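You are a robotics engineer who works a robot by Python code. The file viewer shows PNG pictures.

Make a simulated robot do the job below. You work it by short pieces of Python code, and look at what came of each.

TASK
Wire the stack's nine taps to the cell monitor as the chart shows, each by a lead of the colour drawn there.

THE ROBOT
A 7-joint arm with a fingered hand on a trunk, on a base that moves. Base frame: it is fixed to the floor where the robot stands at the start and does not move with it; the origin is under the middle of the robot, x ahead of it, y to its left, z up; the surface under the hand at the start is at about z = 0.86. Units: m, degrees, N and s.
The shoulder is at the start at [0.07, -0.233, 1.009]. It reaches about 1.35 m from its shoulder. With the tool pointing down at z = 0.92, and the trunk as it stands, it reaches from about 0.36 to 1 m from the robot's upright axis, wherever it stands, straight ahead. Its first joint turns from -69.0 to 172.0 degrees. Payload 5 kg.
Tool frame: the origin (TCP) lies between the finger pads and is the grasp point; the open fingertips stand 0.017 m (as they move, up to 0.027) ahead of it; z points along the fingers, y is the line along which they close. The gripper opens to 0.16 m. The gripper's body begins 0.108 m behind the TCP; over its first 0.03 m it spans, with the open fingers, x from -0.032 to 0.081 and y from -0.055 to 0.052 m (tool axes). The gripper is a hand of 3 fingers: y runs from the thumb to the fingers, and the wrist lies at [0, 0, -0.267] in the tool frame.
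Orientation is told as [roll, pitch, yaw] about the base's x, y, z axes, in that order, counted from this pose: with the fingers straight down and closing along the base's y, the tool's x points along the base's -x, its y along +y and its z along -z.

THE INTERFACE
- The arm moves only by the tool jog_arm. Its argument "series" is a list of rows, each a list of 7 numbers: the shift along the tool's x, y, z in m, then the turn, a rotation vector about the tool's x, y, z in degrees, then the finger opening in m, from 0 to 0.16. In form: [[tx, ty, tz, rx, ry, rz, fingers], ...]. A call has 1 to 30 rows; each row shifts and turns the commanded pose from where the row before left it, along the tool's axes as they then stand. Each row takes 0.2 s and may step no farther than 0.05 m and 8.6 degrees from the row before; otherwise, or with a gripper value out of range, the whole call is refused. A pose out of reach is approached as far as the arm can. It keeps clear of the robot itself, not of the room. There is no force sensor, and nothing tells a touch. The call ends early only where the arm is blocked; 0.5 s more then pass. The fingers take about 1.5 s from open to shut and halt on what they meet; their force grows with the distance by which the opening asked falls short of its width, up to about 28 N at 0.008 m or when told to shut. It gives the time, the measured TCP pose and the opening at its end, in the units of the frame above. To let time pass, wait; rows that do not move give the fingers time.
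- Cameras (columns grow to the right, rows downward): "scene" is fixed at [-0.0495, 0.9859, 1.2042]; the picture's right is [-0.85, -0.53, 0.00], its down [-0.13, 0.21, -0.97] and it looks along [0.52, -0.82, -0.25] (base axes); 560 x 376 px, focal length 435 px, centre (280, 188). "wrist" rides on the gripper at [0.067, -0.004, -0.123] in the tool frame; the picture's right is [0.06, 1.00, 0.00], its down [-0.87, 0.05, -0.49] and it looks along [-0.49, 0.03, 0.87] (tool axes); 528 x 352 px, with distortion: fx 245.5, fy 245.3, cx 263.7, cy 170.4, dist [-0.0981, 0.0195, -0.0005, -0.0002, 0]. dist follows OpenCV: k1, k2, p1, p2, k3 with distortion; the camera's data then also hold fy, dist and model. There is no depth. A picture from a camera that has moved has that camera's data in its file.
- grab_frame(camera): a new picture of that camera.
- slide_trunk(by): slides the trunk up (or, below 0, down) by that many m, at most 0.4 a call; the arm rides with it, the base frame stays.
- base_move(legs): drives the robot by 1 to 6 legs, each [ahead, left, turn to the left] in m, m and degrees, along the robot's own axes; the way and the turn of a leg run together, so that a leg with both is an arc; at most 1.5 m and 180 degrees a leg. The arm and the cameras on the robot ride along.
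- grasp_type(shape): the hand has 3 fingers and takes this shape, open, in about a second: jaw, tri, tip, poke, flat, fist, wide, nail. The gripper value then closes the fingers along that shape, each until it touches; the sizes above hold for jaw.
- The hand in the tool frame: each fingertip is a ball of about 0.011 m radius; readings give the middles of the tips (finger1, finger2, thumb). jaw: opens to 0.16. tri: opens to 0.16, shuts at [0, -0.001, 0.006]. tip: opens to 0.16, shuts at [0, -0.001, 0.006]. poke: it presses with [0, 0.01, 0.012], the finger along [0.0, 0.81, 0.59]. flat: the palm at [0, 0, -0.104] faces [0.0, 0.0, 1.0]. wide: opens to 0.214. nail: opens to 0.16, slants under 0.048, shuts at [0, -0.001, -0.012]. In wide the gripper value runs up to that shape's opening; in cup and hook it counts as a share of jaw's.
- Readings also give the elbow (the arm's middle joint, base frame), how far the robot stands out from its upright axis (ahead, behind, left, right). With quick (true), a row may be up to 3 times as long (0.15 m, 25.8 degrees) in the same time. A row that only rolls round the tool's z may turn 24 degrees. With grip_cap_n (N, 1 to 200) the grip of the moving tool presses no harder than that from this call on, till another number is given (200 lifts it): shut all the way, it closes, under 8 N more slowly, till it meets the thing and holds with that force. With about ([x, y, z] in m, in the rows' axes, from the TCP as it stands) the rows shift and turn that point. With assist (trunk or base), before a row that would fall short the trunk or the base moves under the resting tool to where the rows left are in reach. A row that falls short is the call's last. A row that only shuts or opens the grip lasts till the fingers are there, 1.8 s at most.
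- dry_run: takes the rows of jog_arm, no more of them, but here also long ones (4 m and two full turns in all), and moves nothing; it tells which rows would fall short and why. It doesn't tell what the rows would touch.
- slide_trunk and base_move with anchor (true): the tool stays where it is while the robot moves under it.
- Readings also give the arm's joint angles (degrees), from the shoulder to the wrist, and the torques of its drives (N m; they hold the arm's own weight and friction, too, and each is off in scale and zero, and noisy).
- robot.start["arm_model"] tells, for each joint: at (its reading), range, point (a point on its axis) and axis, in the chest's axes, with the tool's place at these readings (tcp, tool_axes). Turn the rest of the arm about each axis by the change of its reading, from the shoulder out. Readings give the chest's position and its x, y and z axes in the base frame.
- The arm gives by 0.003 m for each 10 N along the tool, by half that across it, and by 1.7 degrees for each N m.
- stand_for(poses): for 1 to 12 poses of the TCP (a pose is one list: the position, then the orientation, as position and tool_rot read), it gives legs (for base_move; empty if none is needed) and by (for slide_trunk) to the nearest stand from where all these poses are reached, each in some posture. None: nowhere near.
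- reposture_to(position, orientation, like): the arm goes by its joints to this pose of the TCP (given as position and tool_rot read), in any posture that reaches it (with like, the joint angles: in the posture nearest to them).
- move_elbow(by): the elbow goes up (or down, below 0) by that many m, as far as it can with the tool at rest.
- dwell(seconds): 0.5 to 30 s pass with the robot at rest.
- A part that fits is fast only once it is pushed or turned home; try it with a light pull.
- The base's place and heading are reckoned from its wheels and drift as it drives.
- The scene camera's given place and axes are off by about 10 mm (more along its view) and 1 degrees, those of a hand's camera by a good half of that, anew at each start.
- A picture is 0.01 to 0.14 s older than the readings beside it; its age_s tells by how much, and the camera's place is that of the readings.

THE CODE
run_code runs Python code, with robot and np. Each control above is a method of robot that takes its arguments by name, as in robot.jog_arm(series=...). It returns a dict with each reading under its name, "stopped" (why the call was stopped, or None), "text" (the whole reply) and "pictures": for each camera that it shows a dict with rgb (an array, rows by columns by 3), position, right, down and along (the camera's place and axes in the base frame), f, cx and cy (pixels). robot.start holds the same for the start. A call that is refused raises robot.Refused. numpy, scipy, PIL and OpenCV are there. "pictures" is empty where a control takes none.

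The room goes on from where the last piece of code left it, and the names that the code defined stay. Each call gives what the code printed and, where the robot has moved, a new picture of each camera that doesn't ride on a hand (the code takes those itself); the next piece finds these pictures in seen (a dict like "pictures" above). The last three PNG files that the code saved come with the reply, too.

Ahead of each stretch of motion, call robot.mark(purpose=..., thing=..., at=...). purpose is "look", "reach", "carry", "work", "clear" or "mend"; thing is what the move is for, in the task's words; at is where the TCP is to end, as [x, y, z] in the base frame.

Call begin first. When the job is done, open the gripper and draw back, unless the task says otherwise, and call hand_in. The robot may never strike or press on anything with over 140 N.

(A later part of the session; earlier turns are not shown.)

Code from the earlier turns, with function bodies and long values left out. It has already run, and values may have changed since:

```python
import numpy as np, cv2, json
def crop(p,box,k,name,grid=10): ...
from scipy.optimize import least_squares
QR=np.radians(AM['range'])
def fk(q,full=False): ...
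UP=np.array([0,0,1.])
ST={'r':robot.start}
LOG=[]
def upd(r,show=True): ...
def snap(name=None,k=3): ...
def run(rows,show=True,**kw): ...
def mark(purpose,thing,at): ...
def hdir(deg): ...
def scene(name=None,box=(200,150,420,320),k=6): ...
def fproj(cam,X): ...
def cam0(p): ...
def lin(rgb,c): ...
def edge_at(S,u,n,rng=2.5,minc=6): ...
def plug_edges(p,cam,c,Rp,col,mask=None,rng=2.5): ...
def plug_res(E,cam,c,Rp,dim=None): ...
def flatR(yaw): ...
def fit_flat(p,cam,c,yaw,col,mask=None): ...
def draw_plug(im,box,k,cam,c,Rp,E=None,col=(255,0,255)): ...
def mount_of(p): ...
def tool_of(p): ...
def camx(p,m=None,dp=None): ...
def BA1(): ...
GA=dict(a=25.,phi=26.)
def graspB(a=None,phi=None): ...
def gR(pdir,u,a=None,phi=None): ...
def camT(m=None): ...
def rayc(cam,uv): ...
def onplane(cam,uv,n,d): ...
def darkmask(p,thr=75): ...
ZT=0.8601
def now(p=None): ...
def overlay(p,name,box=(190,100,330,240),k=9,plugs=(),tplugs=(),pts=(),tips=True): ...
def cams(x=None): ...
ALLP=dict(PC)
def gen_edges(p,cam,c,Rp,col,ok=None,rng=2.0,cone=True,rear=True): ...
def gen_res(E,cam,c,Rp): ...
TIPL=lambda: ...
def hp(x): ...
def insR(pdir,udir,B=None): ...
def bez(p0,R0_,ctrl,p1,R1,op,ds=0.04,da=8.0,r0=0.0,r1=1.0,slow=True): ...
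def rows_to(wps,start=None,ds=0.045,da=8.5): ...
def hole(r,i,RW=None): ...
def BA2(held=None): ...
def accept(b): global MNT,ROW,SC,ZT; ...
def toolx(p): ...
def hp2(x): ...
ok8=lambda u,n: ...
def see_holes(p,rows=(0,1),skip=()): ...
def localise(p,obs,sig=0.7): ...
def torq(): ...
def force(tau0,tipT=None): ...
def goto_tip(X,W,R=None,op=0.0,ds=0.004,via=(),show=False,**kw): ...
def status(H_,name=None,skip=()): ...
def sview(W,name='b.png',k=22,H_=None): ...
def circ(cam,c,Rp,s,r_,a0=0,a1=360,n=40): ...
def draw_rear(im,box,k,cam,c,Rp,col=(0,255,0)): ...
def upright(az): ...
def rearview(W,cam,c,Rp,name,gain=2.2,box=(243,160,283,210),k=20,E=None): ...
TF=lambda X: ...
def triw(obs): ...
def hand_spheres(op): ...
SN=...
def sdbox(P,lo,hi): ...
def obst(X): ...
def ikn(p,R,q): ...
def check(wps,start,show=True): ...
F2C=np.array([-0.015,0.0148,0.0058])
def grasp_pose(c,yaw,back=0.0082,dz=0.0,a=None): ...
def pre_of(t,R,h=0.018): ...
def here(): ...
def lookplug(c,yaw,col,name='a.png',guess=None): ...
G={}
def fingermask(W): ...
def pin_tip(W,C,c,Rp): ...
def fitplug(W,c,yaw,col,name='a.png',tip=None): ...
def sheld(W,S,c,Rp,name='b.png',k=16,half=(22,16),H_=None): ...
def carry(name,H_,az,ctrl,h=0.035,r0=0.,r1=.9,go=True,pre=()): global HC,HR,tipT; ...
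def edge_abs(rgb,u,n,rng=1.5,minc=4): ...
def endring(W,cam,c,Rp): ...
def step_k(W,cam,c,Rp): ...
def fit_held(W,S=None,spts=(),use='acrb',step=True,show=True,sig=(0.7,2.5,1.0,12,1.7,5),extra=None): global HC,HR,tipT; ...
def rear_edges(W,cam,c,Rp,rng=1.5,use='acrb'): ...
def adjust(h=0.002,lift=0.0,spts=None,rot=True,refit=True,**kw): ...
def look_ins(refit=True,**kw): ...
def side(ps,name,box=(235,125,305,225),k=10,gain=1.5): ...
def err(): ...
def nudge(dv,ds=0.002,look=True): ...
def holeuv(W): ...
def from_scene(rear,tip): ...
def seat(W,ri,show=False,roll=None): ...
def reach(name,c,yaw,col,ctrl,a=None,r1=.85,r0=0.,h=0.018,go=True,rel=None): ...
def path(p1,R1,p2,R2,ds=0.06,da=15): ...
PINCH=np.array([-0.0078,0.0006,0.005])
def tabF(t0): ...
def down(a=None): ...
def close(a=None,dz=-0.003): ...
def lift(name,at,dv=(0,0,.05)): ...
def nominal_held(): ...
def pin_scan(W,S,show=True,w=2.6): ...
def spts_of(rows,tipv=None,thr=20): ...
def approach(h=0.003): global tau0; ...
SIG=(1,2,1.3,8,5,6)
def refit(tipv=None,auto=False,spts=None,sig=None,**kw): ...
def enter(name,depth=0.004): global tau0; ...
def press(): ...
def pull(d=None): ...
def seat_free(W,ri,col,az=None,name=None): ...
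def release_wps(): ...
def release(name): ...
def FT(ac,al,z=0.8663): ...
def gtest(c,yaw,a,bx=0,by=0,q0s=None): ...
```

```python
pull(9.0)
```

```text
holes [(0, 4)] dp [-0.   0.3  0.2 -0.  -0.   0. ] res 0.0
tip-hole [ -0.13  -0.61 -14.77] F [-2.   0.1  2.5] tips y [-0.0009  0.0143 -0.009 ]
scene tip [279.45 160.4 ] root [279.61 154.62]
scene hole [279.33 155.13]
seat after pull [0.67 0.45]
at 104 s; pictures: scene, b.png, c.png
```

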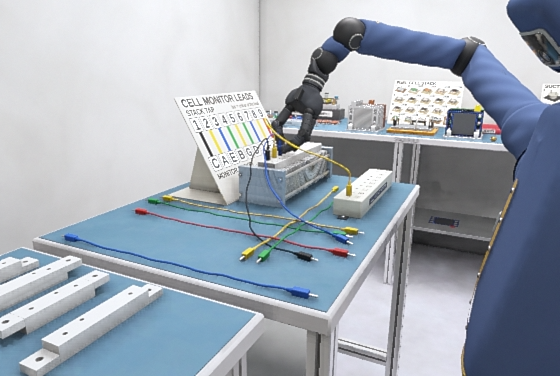

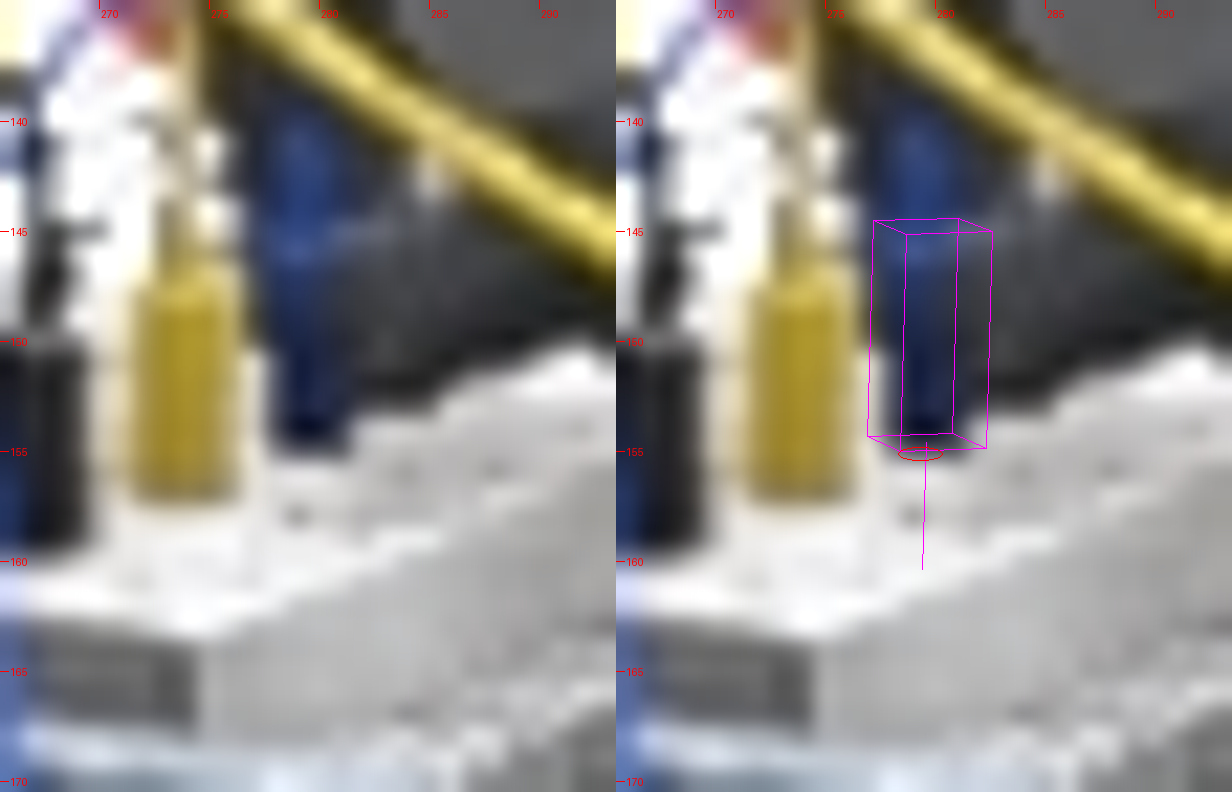

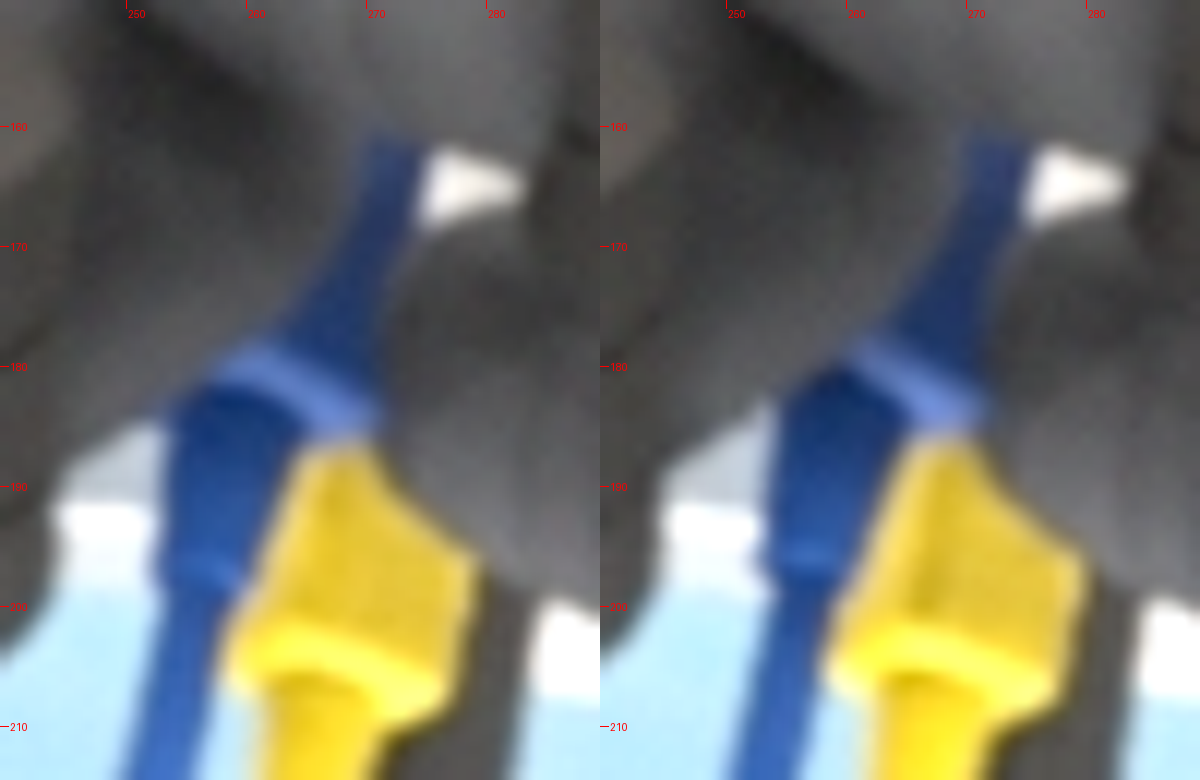

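```python
pull(2.7)
```

```text
holes [(0, 4)] dp [-1.01 -0.76 -0.77  0.    0.01 -0.01] res 0.2
tip-hole [  0.2   -0.5  -14.29] F [-1.9 -0.1 -3.5] tips y [ 0.      0.0143 -0.009 ]
scene tip [279.33 160.22] root [279.48 154.44]
scene hole [279.33 155.13]
seat after pull [0.97 0.84]
at 104 s; pictures: scene, b.png, c.png
```

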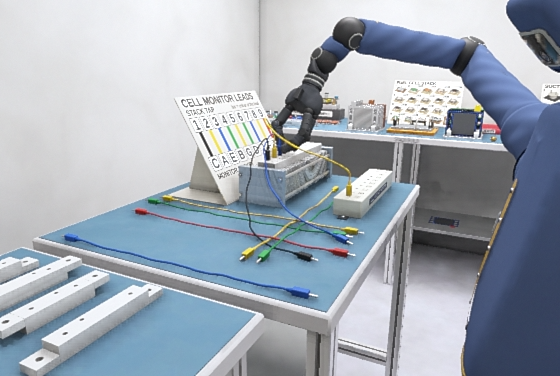

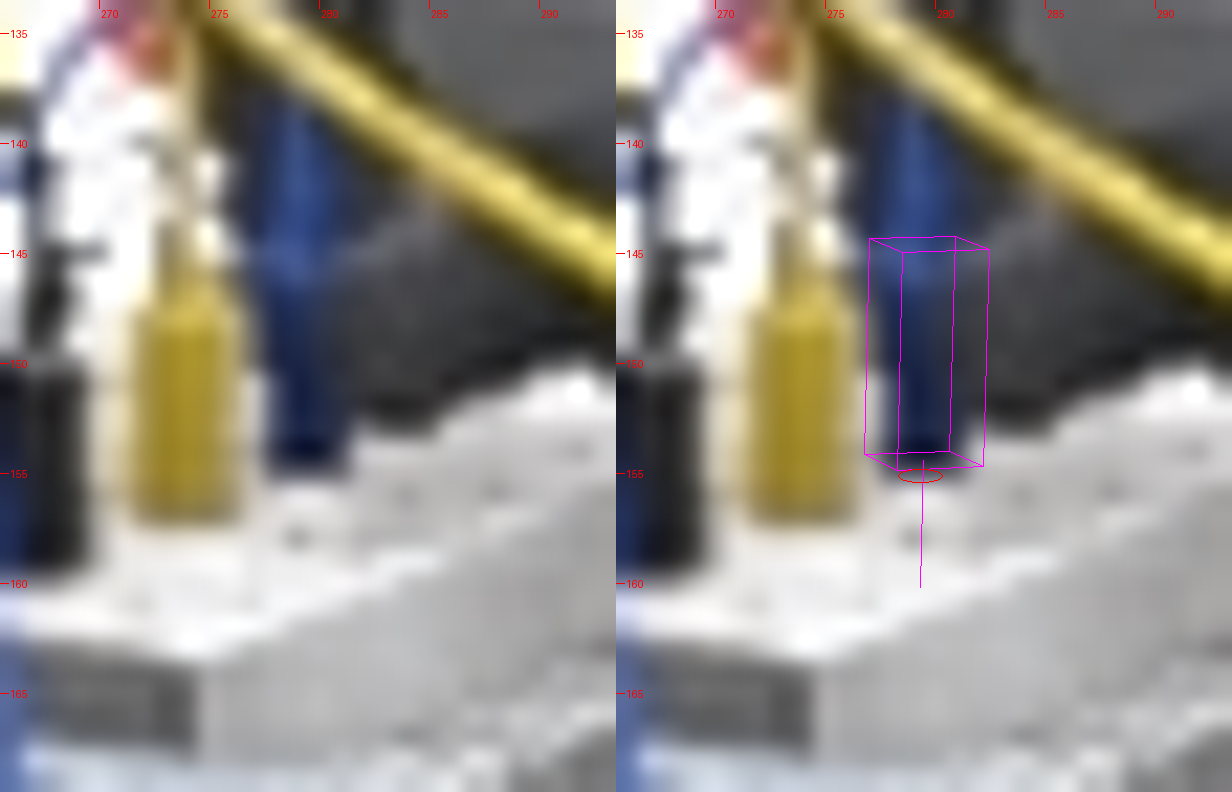

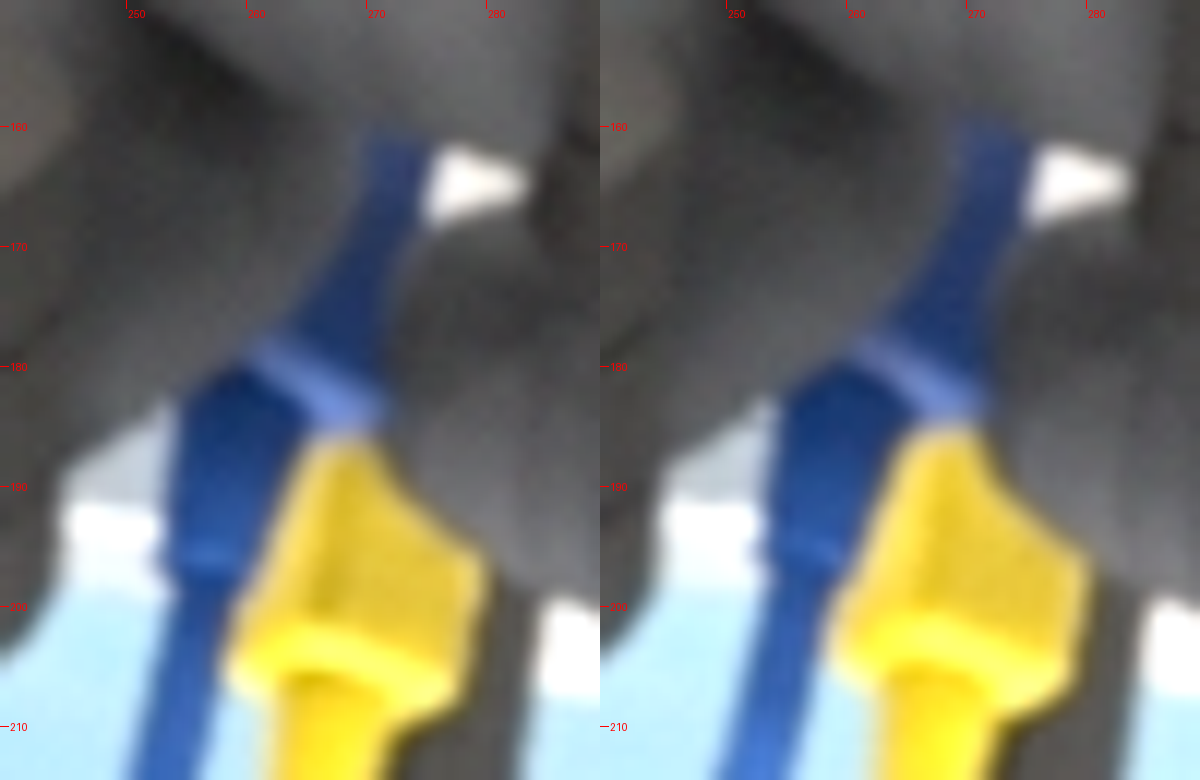

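```python
S=scene('b.png',(230,175,380,275),9)
crop(S,(320,218,368,258),24,'a.png',grid=5)
for k in ('Y1n','G1n','B1n','Rn','Kn','Y3l','G2l'): print(k,fproj(cams(),ALLP[k][0]).round(1))
```

```text
Y1n [[350.4 230.8]]
G1n [[338.2 234.6]]
B1n [[345.9 242.1]]
Rn [[339.4 252.3]]
Kn [[308.  256.1]]
Y3l [[246.8 253.5]]
G2l [[262.7 255.9]]
at 104 s; pictures: b.png, a.png
```

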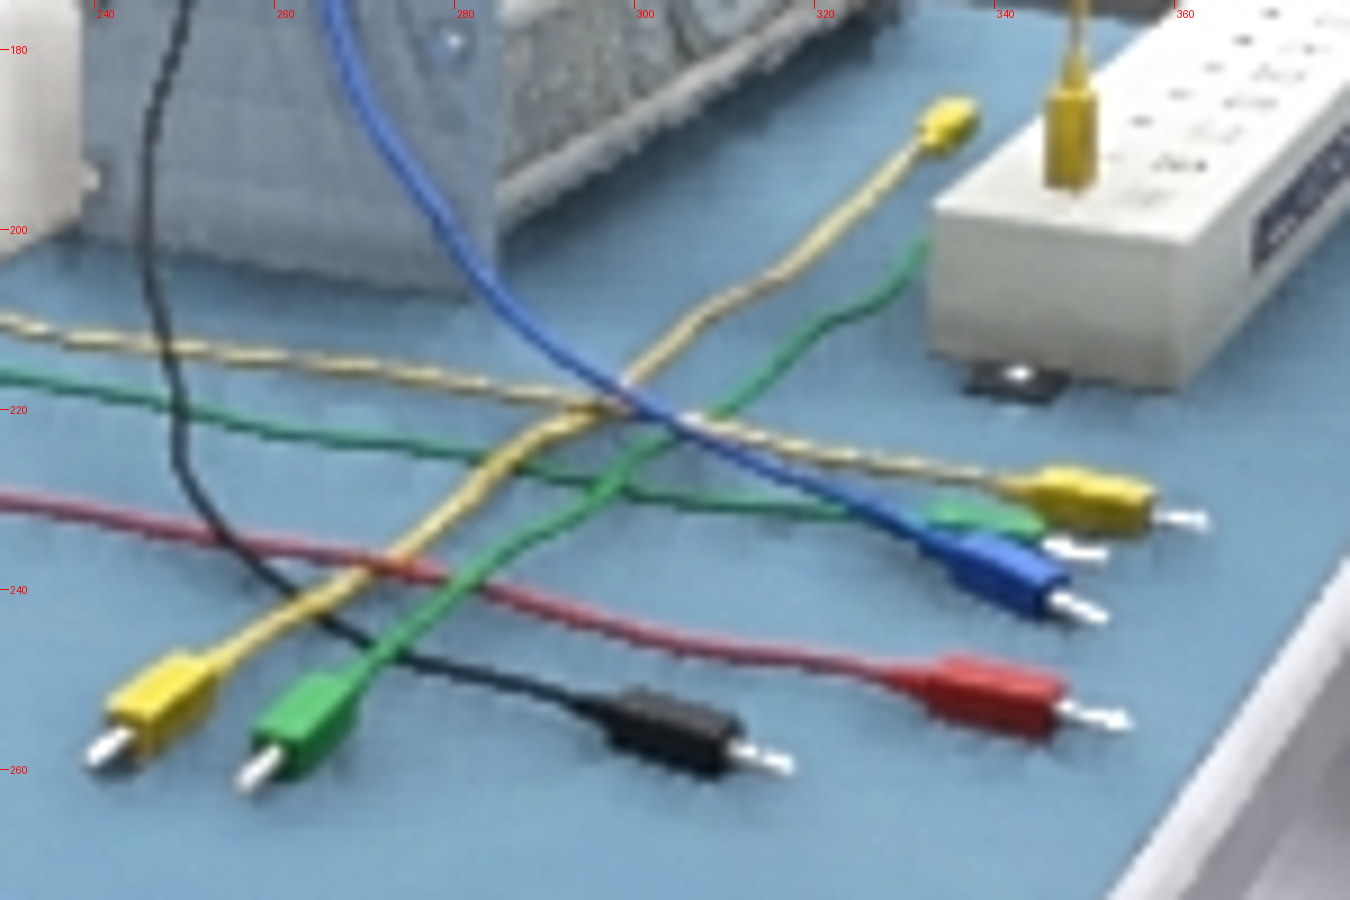

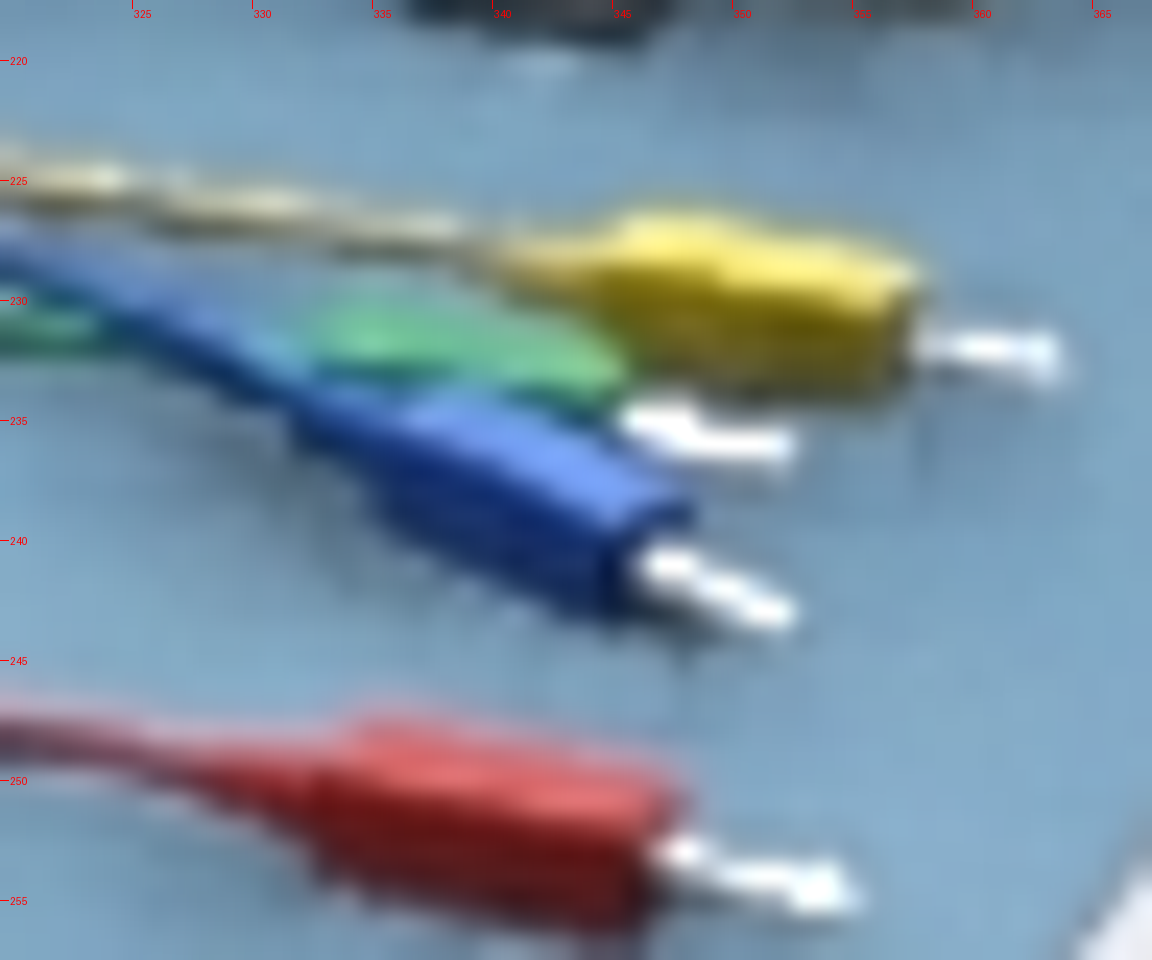

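```python
Wn=G['Wa']; crop(Wn,(330,120,500,300),6,'a.png',grid=10); crop(G['Ws'],(380,150,500,230),10,'c.png',grid=10)
print(from_scene((335.8,237.3),(352.6,243.0)), from_scene((297.5,254),(317.6,259.6)))
S=scene('b.png',(230,100,380,250),7)
```

```text
len 0.0418
len 0.0427
(array([0.276 , 0.2321, 0.8663]), np.float64(167.87383810098515)) (array([0.2994, 0.3444, 0.8663]), np.float64(178.62025843845024))
at 104 s; pictures: a.png, c.png, b.png
```

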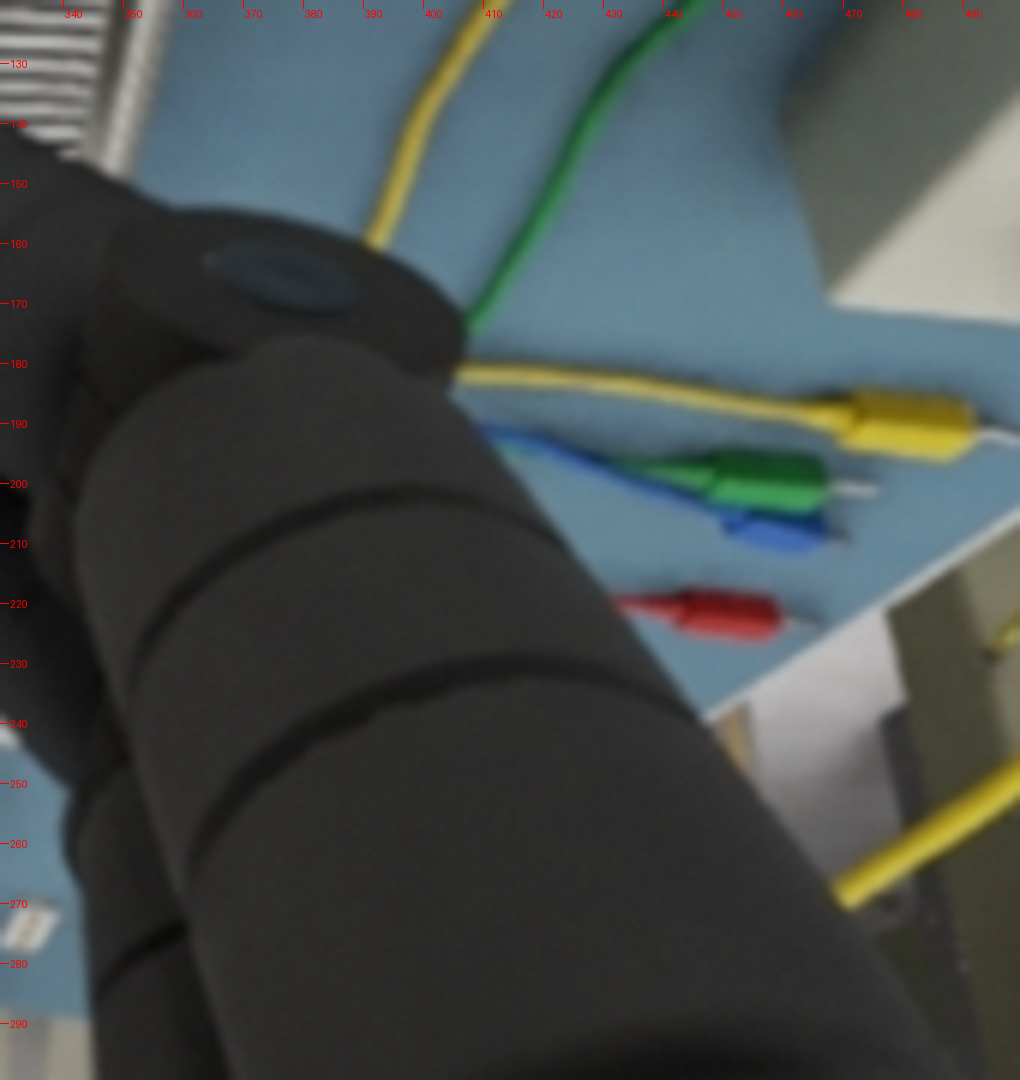

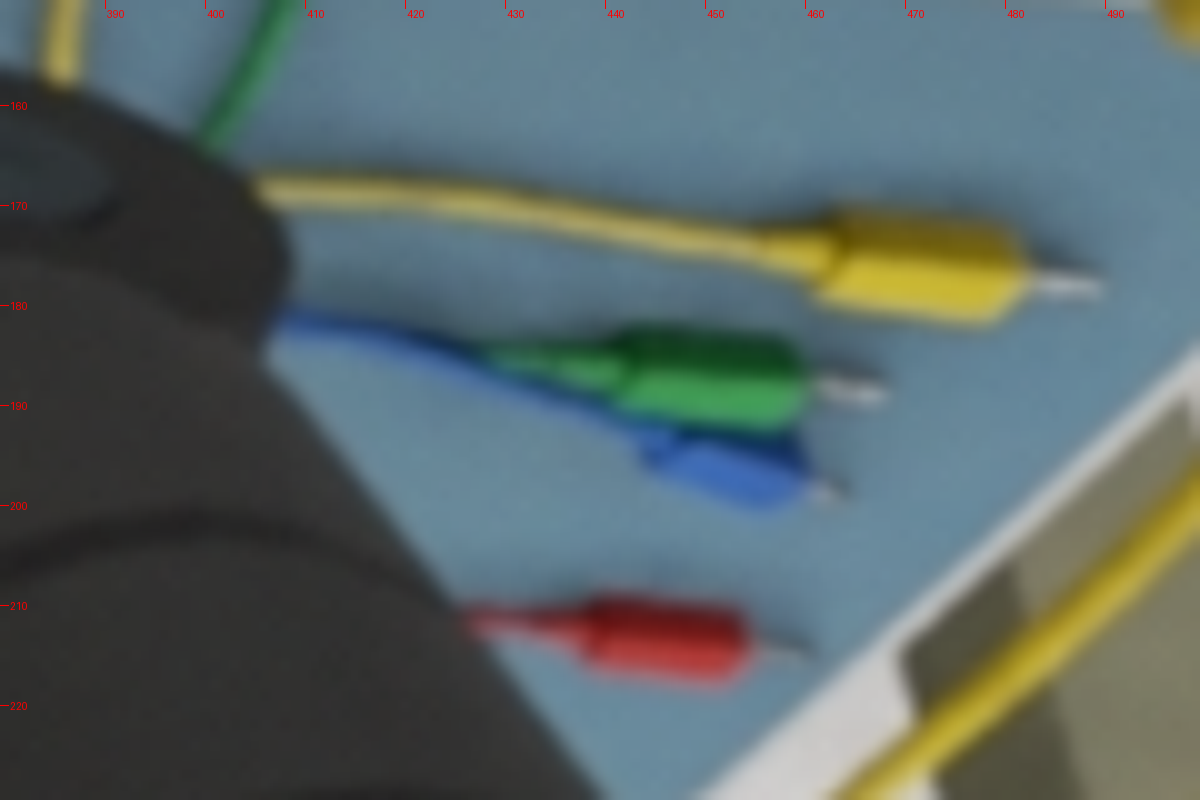

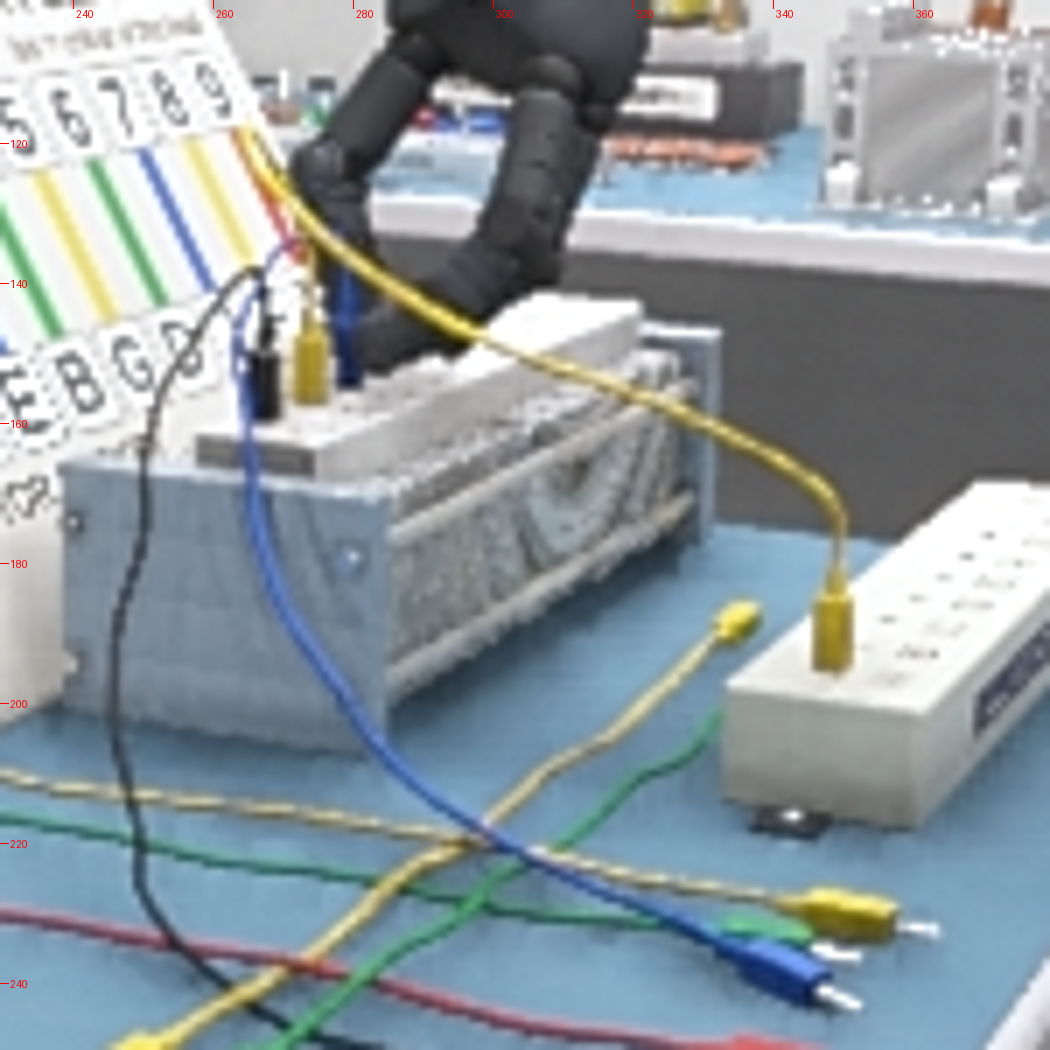

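```python
GA['a']=28.
def grasp_pose(c,yaw,back=None,dz=0.0,a=None):
    back=G.get('back',0.0088) if back is None else back
    R=gR(hdir(yaw),UP,a); t=np.r_[c[:2],0]-hdir(yaw)*back-R@PINCH
    t[2]=ZT+0.0090+dz-(R@F2C)[2]; return t,R
c,yaw=ALLP['G2l']
print(from_scene((267.5,251),(256.5,261.7)),c,yaw)
reach('green lead, left plug',c,yaw,'G',lambda a,b:[a+[-.05,0,.12],b+[-.02,0,.25]],rel='blue lead, plug in tap 3',go=False)
```

```text
len 0.0505
(array([0.3638, 0.3805, 0.8663]), np.float64(101.081488329433)) [0.3629 0.3858 0.8658] 97.75622364012673
{'stack': (0.059, 'f1'), 'mon': (0.002, 'fa'), 'chart': (0.139, 'th'), 'table': (0.006, 'thP')} ik 0.0 [ 81.  33. -73. 130. -42.   3. 154.]
3 23 every row is in reach
at 104 s; pictures: scene
```

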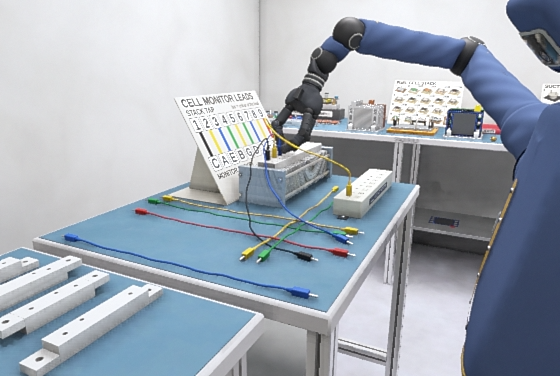

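```python
print(SN, np.degrees(QR).round())
st=here(); pg,Rg=grasp_pose(c,yaw); pp=pre_of(pg,Rg,.018)
wps=bez(*st,[st[0]+[-.05,0,.12],pp+[-.02,0,.25]],pp,Rg,.014,r1=.85)
q=np.radians(ST['r']['joint angles']); p,R=st
for wp in wps:
    q,e,P=ikn(wp[0],wp[1],q); print(wp[0].round(3),np.degrees(q).round(),'el',P[3].round(2),'wr',P[4].round(3),P[5].round(2))
print(robot.dry_run(series=rows_to(wps,start=st))['text'])
print([ (l['time'],l['joint angles'],l['elbow']) for l in LOG if l.get('position') and l['position'][2]<0.885][:12])
```

```text
['th', 'thD', 'thP', 'thM', 'f1', 'f1D', 'f1P', 'f1M', 'f2', 'f2D', 'f2P', 'f2M', 'palm', 'palm', 'palm', 'box', 'cam', 'w', 'w', 'j6', 'j5', 'fa', 'fa', 'fa', 'fa', 'elb'] [[ -66.  170.]
 [ -23.  147.]
 [-147.  147.]
 [   2.  144.]
 [ -84.   84.]
 [-115.  115.]
 [-172.  172.]]
[ 0.56  -0.004  1.004] [ 130.   52. -106.  113.  -62.   32.  -11.] el [ 0.21 -0.5   1.24] wr [ 0.456 -0.156  1.303] [ 0.52 -0.13  1.23]
[0.548 0.003 1.024] [ 130.   51. -104.  112.  -65.   35.   -4.] el [ 0.22 -0.49  1.25] wr [ 0.454 -0.146  1.324] [ 0.52 -0.12  1.26]
[0.536 0.017 1.04 ] [ 130.   49. -102.  111.  -66.   39.    4.] el [ 0.22 -0.48  1.25] wr [ 0.452 -0.133  1.34 ] [ 0.51 -0.11  1.27]
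[0.523 0.033 1.053] [ 130.   48. -100.  110.  -67.   41.   13.] el [ 0.23 -0.47  1.26] wr [ 0.45  -0.119  1.352] [ 0.51 -0.1   1.29]
[0.51  0.051 1.063] [130.  47. -99. 110. -67.  44.  22.] el [ 0.24 -0.46  1.26] wr [ 0.448 -0.106  1.36 ] [ 0.51 -0.08  1.29]
[0.497 0.07  1.071] [129.  46. -97. 110. -66.  46.  31.] el [ 0.25 -0.46  1.26] wr [ 0.446 -0.093  1.364] [ 0.51 -0.07  1.3 ]
[0.485 0.091 1.077] [128.  45. -95. 110. -65.  47.  41.] el [ 0.26 -0.45  1.26] wr [ 0.444 -0.082  1.365] [ 0.51 -0.05  1.3 ]
[0.472 0.111 1.081] [126.  44. -93. 111. -64.  48.  51.] el [ 0.27 -0.44  1.26] wr [ 0.442 -0.072  1.362] [ 0.5  -0.04  1.3 ]
[0.461 0.133 1.084] [124.  44. -90. 112. -62.  49.  61.] el [ 0.28 -0.44  1.25] wr [ 0.44  -0.062  1.357] [ 0.5  -0.02  1.3 ]
[0.449 0.154 1.085] [122.  43. -88. 113. -59.  48.  72.] el [ 0.29 -0.44  1.24] wr [ 0.437 -0.054  1.349] [ 0.5  -0.01  1.29]
[0.437 0.176 1.084] [119.  43. -85. 114. -57.  47.  82.] el [ 0.3  -0.43  1.22] wr [ 0.434 -0.046  1.339] [0.49 0.01 1.28]
[0.426 0.197 1.081] [116.  42. -82. 115. -54.  46.  93.] el [ 0.31 -0.43  1.21] wr [ 0.431 -0.038  1.326] [0.48 0.02 1.27]
[0.415 0.219 1.077] [113.  42. -80. 117. -52.  43. 103.] el [ 0.32 -0.42  1.19] wr [ 0.427 -0.03   1.311] [0.47 0.04 1.26]
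[0.405 0.24  1.071] [111.  41. -78. 118. -50.  40. 113.] el [ 0.34 -0.42  1.17] wr [ 0.423 -0.021  1.294] [0.46 0.05 1.25]
[0.395 0.261 1.063] [108.  40. -76. 120. -48.  37. 122.] el [ 0.35 -0.41  1.15] wr [ 0.418 -0.013  1.275] [0.45 0.06 1.23]
[0.386 0.281 1.053] [105.  39. -74. 122. -46.  33. 131.] el [ 0.36 -0.41  1.13] wr [ 0.412 -0.003  1.254] [0.44 0.07 1.21]
[0.378 0.3   1.04 ] [102.  39. -73. 124. -44.  28. 140.] el [ 0.37 -0.4   1.11] wr [0.406 0.006 1.232] [0.43 0.09 1.19]
[0.37  0.318 1.024] [ 99.  38. -72. 126. -43.  23. 148.] el [ 0.38 -0.39  1.09] wr [0.399 0.015 1.207] [0.42 0.1  1.17]
[0.364 0.333 1.006] [ 95.  37. -71. 128. -42.  18. 155.] el [ 0.39 -0.39  1.06] wr [0.393 0.023 1.181] [0.41 0.11 1.14]
[0.36  0.346 0.986] [ 92.  36. -71. 130. -42.  12. 161.] el [ 0.39 -0.38  1.04] wr [0.387 0.029 1.153] [0.39 0.11 1.11]
[0.356 0.358 0.953] [ 89.  35. -72. 131. -41.   8. 161.] el [ 0.4  -0.37  1.01] wr [0.386 0.041 1.12 ] [0.39 0.12 1.08]
[0.356 0.365 0.915] [ 86.  34. -73. 131. -41.   5. 158.] el [ 0.4  -0.37  0.98] wr [0.39  0.048 1.084] [0.39 0.13 1.04]
[0.357 0.366 0.896] [ 84.  34. -73. 131. -41.   4. 156.] el [ 0.4  -0.36  0.96] wr [0.393 0.049 1.065] [0.39 0.13 1.02]
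every row is in reach
fingertips at the last pose, as now bent (base frame): [[0.349, 0.374, 0.906], [0.377, 0.37, 0.887], [0.35, 0.365, 0.891]]
[(17.4, [111.1, -6.0, -106.6, 90.9, -57.4, 85.4, 77.8], [0.4401, 0.0218, 1.1981]), (40.9, [124.5, -6.4, -124.5, 96.0, -57.7, -34.4, -108.9], [0.39, 0.0217, 1.3037]), (42.0, [124.2, -6.5, -124.6, 96.0, -57.7, -34.7, -108.6], [0.39, 0.0202, 1.3019]), (69.0, [125.9, 5.7, -116.9, 123.1, -48.7, -46.5, -121.3], [0.3849, -0.0956, 1.3238]), (70.5, [125.3, 5.5, -117.2, 123.1, -48.2, -47.6, -121.7], [0.3868, -0.0976, 1.3173]), (90.8, [130.2, 0.5, -128.8, 107.3, -51.0, -32.2, -108.8], [0.3638, -0.0489, 1.3535]), (92.4, [127.2, 2.2, -125.8, 106.9, -54.0, -35.3, -110.5], [0.3773, -0.0668, 1.3328])]
at 104 s; pictures: scene
```

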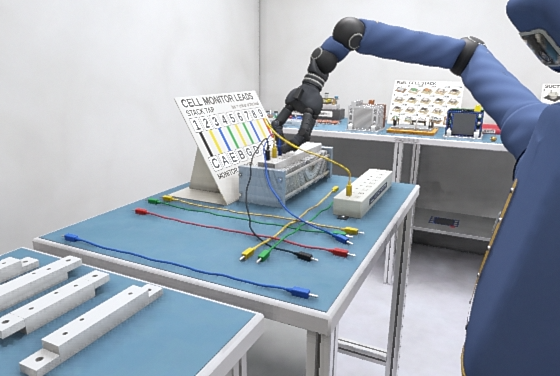

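```python
def swivel(p,R,dz=0,bx=0,by=0,q0=None,zs=(1.0,1.1,1.2,1.3,1.4,1.5)):
    r=ST['r']; Cc=np.array(r['chest position'])+[bx,by,dz]; A=np.array(r['chest axes']).T; out=[]
    q=np.radians(q0); 
    for z in zs:
        def f(q):
            t,Rr,P,_=fk(q,True); return np.r_[(A@t+Cc-p)*30,cv2.Rodrigues(R@(A@Rr).T)[0].ravel()*10,(A@P[3]+Cc)[2]-z]
        o=least_squares(f,np.clip(q,QR[:,0]+1e-3,QR[:,1]-1e-3),bounds=(QR[:,0],QR[:,1])); q=o.x; P=fk(q,True)[2]@A.T+Cc
        print(z,'err',np.abs(o.fun[:6]).max().round(3),np.degrees(q).round(),'el',P[3].round(2),'j5',P[4].round(2))
for dz in (0,.15,.3):
    print('dz',dz); swivel(pg,Rg,dz,q0=[84,34,-73,131,-41,4,156])
```

```text
dz 0
1.0 err 0.0 [ 89.  34. -83. 130. -34.   4. 155.] el [ 0.4  -0.36  1.  ] j5 [0.4  0.06 1.05]
1.1 err 0.0 [102.  34. -99. 131. -20.   5. 157.] el [ 0.39 -0.36  1.1 ] j5 [0.4  0.06 1.05]
1.2 err 0.0 [ 115.   31. -115.  131.   -5.    5.  160.] el [ 0.38 -0.34  1.2 ] j5 [0.4  0.06 1.05]
1.3 err 0.0 [ 127.   24. -131.  131.   11.    5.  163.] el [ 0.35 -0.28  1.3 ] j5 [0.4  0.06 1.05]
1.4 err 0.0 [ 137.   12. -147.  130.   31.    4.  166.] el [ 0.32 -0.18  1.39] j5 [0.4  0.06 1.05]
1.5 err 0.003 [ 137.   12. -147.  130.   31.    4.  166.] el [ 0.32 -0.18  1.39] j5 [0.4  0.06 1.05]
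dz 0.15
1.0 err 0.0 [ 71.  34. -82. 128. -36.  -3. 138.] el [ 0.38 -0.36  1.  ] j5 [0.41 0.06 1.05]
1.1 err 0.0 [ 84.  34. -99. 128. -22.  -1. 141.] el [ 0.4  -0.36  1.1 ] j5 [0.41 0.06 1.05]
1.2 err 0.0 [  97.   31. -115.  128.   -8.   -1.  144.] el [ 0.42 -0.34  1.2 ] j5 [0.4  0.06 1.05]
1.3 err 0.0 [ 109.   24. -131.  128.    8.   -1.  147.] el [ 0.42 -0.28  1.3 ] j5 [0.4  0.06 1.05]
1.4 err 0.0 [ 119.   13. -147.  128.   27.   -2.  151.] el [ 0.42 -0.18  1.4 ] j5 [0.41 0.06 1.05]
1.5 err 0.004 [ 119.   13. -147.  128.   27.   -2.  151.] el [ 0.42 -0.18  1.4 ] j5 [0.41 0.06 1.05]
dz 0.3
1.0 err 0.0 [ 50.  33. -75. 120. -40.  -5. 119.] el [ 0.3  -0.35  1.  ] j5 [0.41 0.06 1.04]
1.1 err 0.0 [ 65.  34. -95. 120. -25.  -3. 124.] el [ 0.36 -0.36  1.1 ] j5 [0.41 0.06 1.05]
1.2 err 0.0 [  79.   31. -113.  120.   -9.   -1.  129.] el [ 0.41 -0.34  1.2 ] j5 [0.41 0.06 1.05]
1.3 err 0.0 [  92.   24. -131.  120.    8.   -1.  134.] el [ 0.44 -0.28  1.3 ] j5 [0.41 0.06 1.05]
1.4 err 0.0 [ 102.   13. -147.  120.   26.   -3.  140.] el [ 0.47 -0.19  1.39] j5 [0.41 0.06 1.05]
1.5 err 0.004 [ 102.   13. -147.  120.   26.   -3.  140.] el [ 0.47 -0.19  1.39] j5 [0.41 0.06 1.05]
at 104 s; pictures: none, as the robot has not moved
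```

```python
pre=release_wps(); s2=(pre[-1][0],pre[-1][1])
wps=bez(*s2,[s2[0]+[-.05,0,.12],pp+[-.02,0,.25]],pp,Rg,.014,r1=.85)
mark('clear','blue lead, plug in tap 3',s2[0]); run(rows_to(pre,start=here()),False); G['Wrel']=snap('a.png',2); S=scene('b.png',(250,120,310,175),18)
print(len(wps),[w[0][2].round(3) for w in wps[-5:]])
mark('reach','green lead, left plug',pg); r=run(rows_to(wps[:-3],start=here())); print(r['elbow']); W=snap('c.png',2)
```

```text
23 [np.float64(1.009), np.float64(0.987), np.float64(0.953), np.float64(0.915), np.float64(0.896)]
t 110.1 stop None p [0.3568, 0.3444, 0.9871] rot [40.9, 50.8, -33.3] op 0.0132 q [96.0, 37.2, -74.8, 130.7, -38.0, 12.8, 162.9]
[0.3806, -0.3832, 1.0709]
at 110 s; pictures: scene, a.png, b.png, c.png
```

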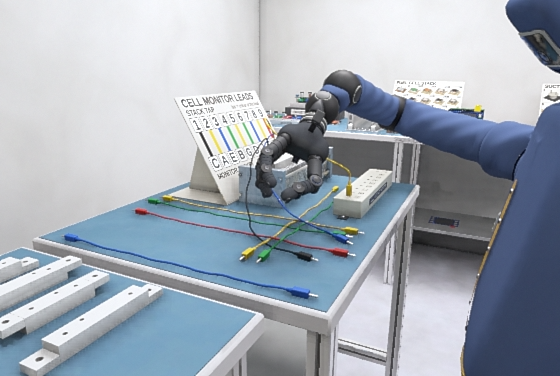

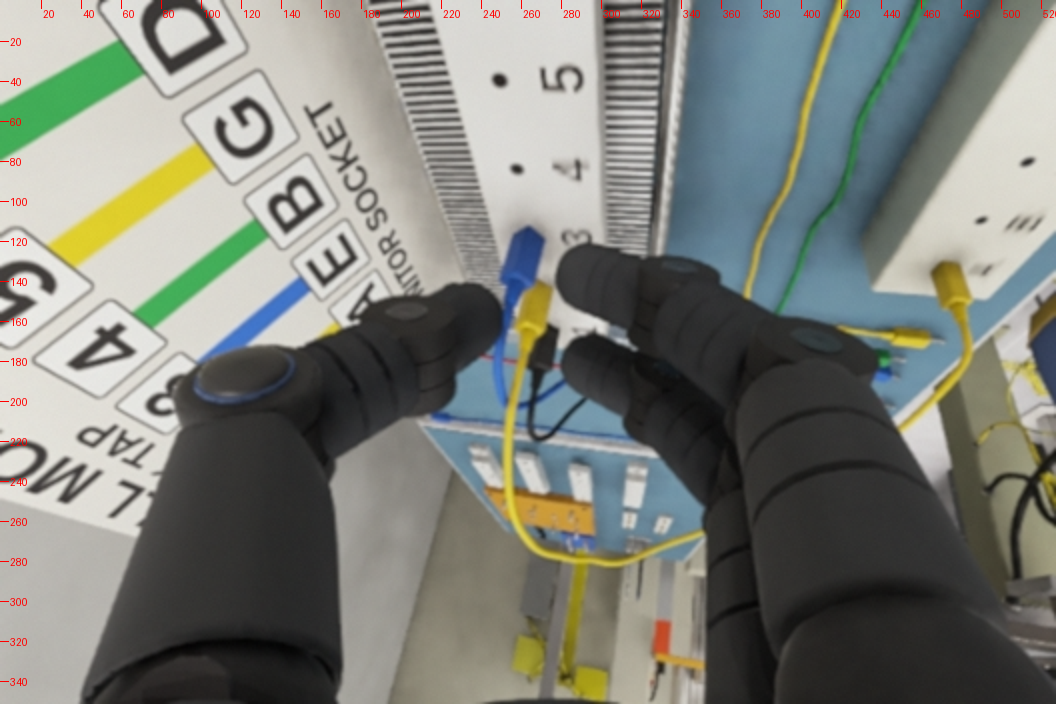

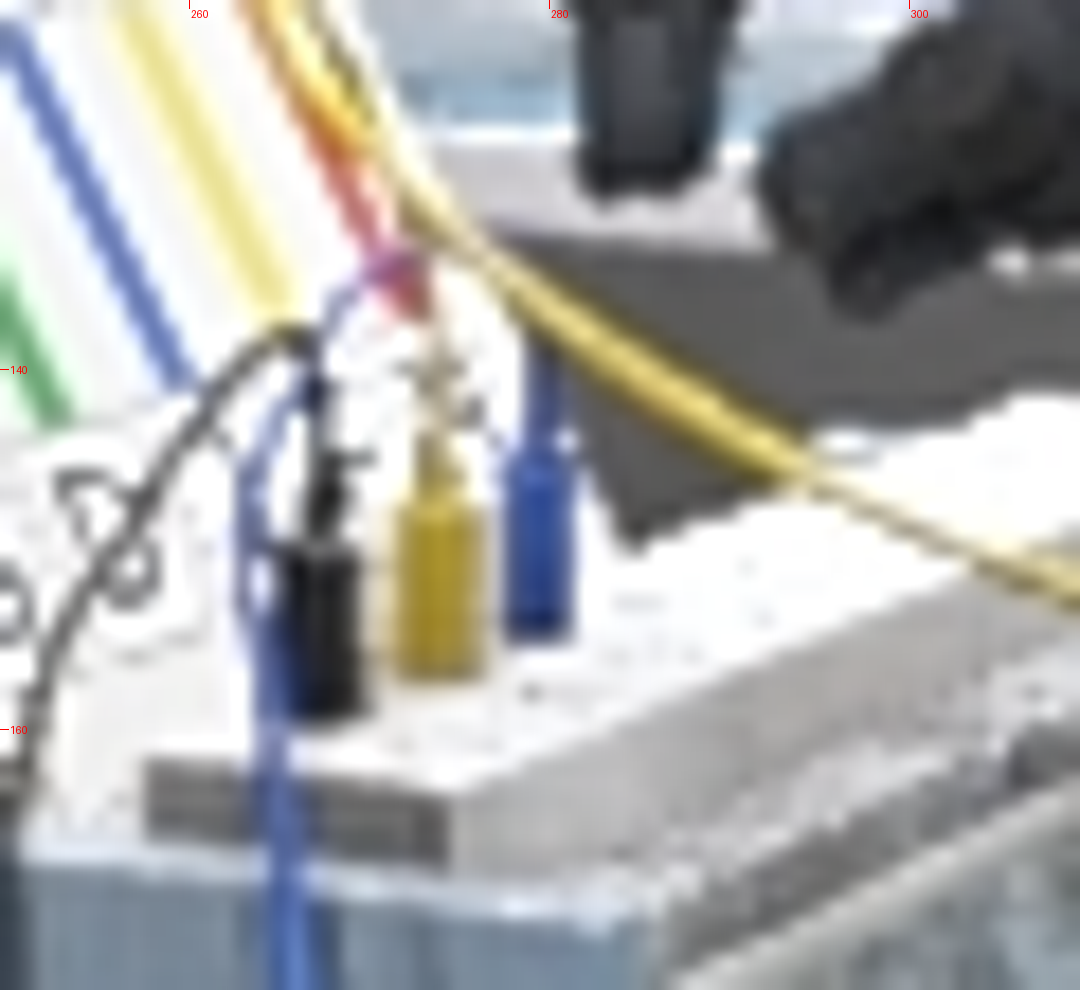

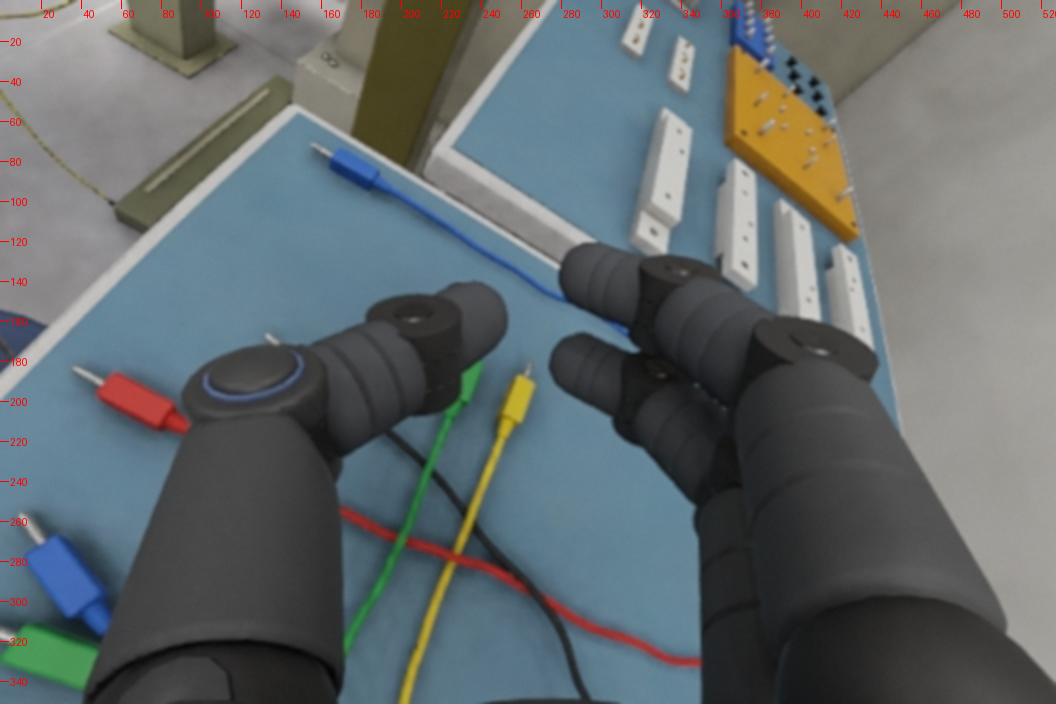

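```python
r=upd(robot.move_elbow(by=0.14)); print(r['elbow']); W=snap()
print('B2n',onplane(camx(W),[(187,91),(155.5,72)],UP,ZT+.0057))
t,R=here(); w2=bez(t,R,[(t+pp)/2+[0,.004,0]],pp,Rg,.014,ds=.035); check(w2+[(pg,Rg,.005)],(t,R))
r=run(rows_to(w2,start=(t,R))); print(r['elbow']); W=lookplug(c,yaw,'G'); crop(W,(0,0,528,352),2,'b.png',grid=20)
```

```text
t 111.8 stop None p [0.3579, 0.3438, 0.9874] rot [40.9, 50.7, -33.1] op 0.0132 q [113.9, 38.2, -97.8, 131.0, -19.0, 14.0, 165.5]
[0.3427, -0.3915, 1.1952]
B2n [[0.256  0.4628 0.8663]
 [0.2137 0.4584 0.8663]]
{'stack': (0.063, 'j6'), 'mon': (0.069, 'j6'), 'chart': (0.219, 'box'), 'table': (0.006, 'thP')} ik 0.0 [ 96.  35. -91. 130. -26.   4. 156.]
t 113.1 stop None p [0.359, 0.3678, 0.894] rot [40.7, 51.8, -34.9] op 0.0132 q [107.1, 34.9, -102.7, 131.7, -16.4, 5.4, 159.6]
[0.3798, -0.3648, 1.1435]
plug [0.3631 0.3839 0.8663] 97.5 58 rms 0.48 tip None
at 113 s; pictures: scene, a.png, b.png
```

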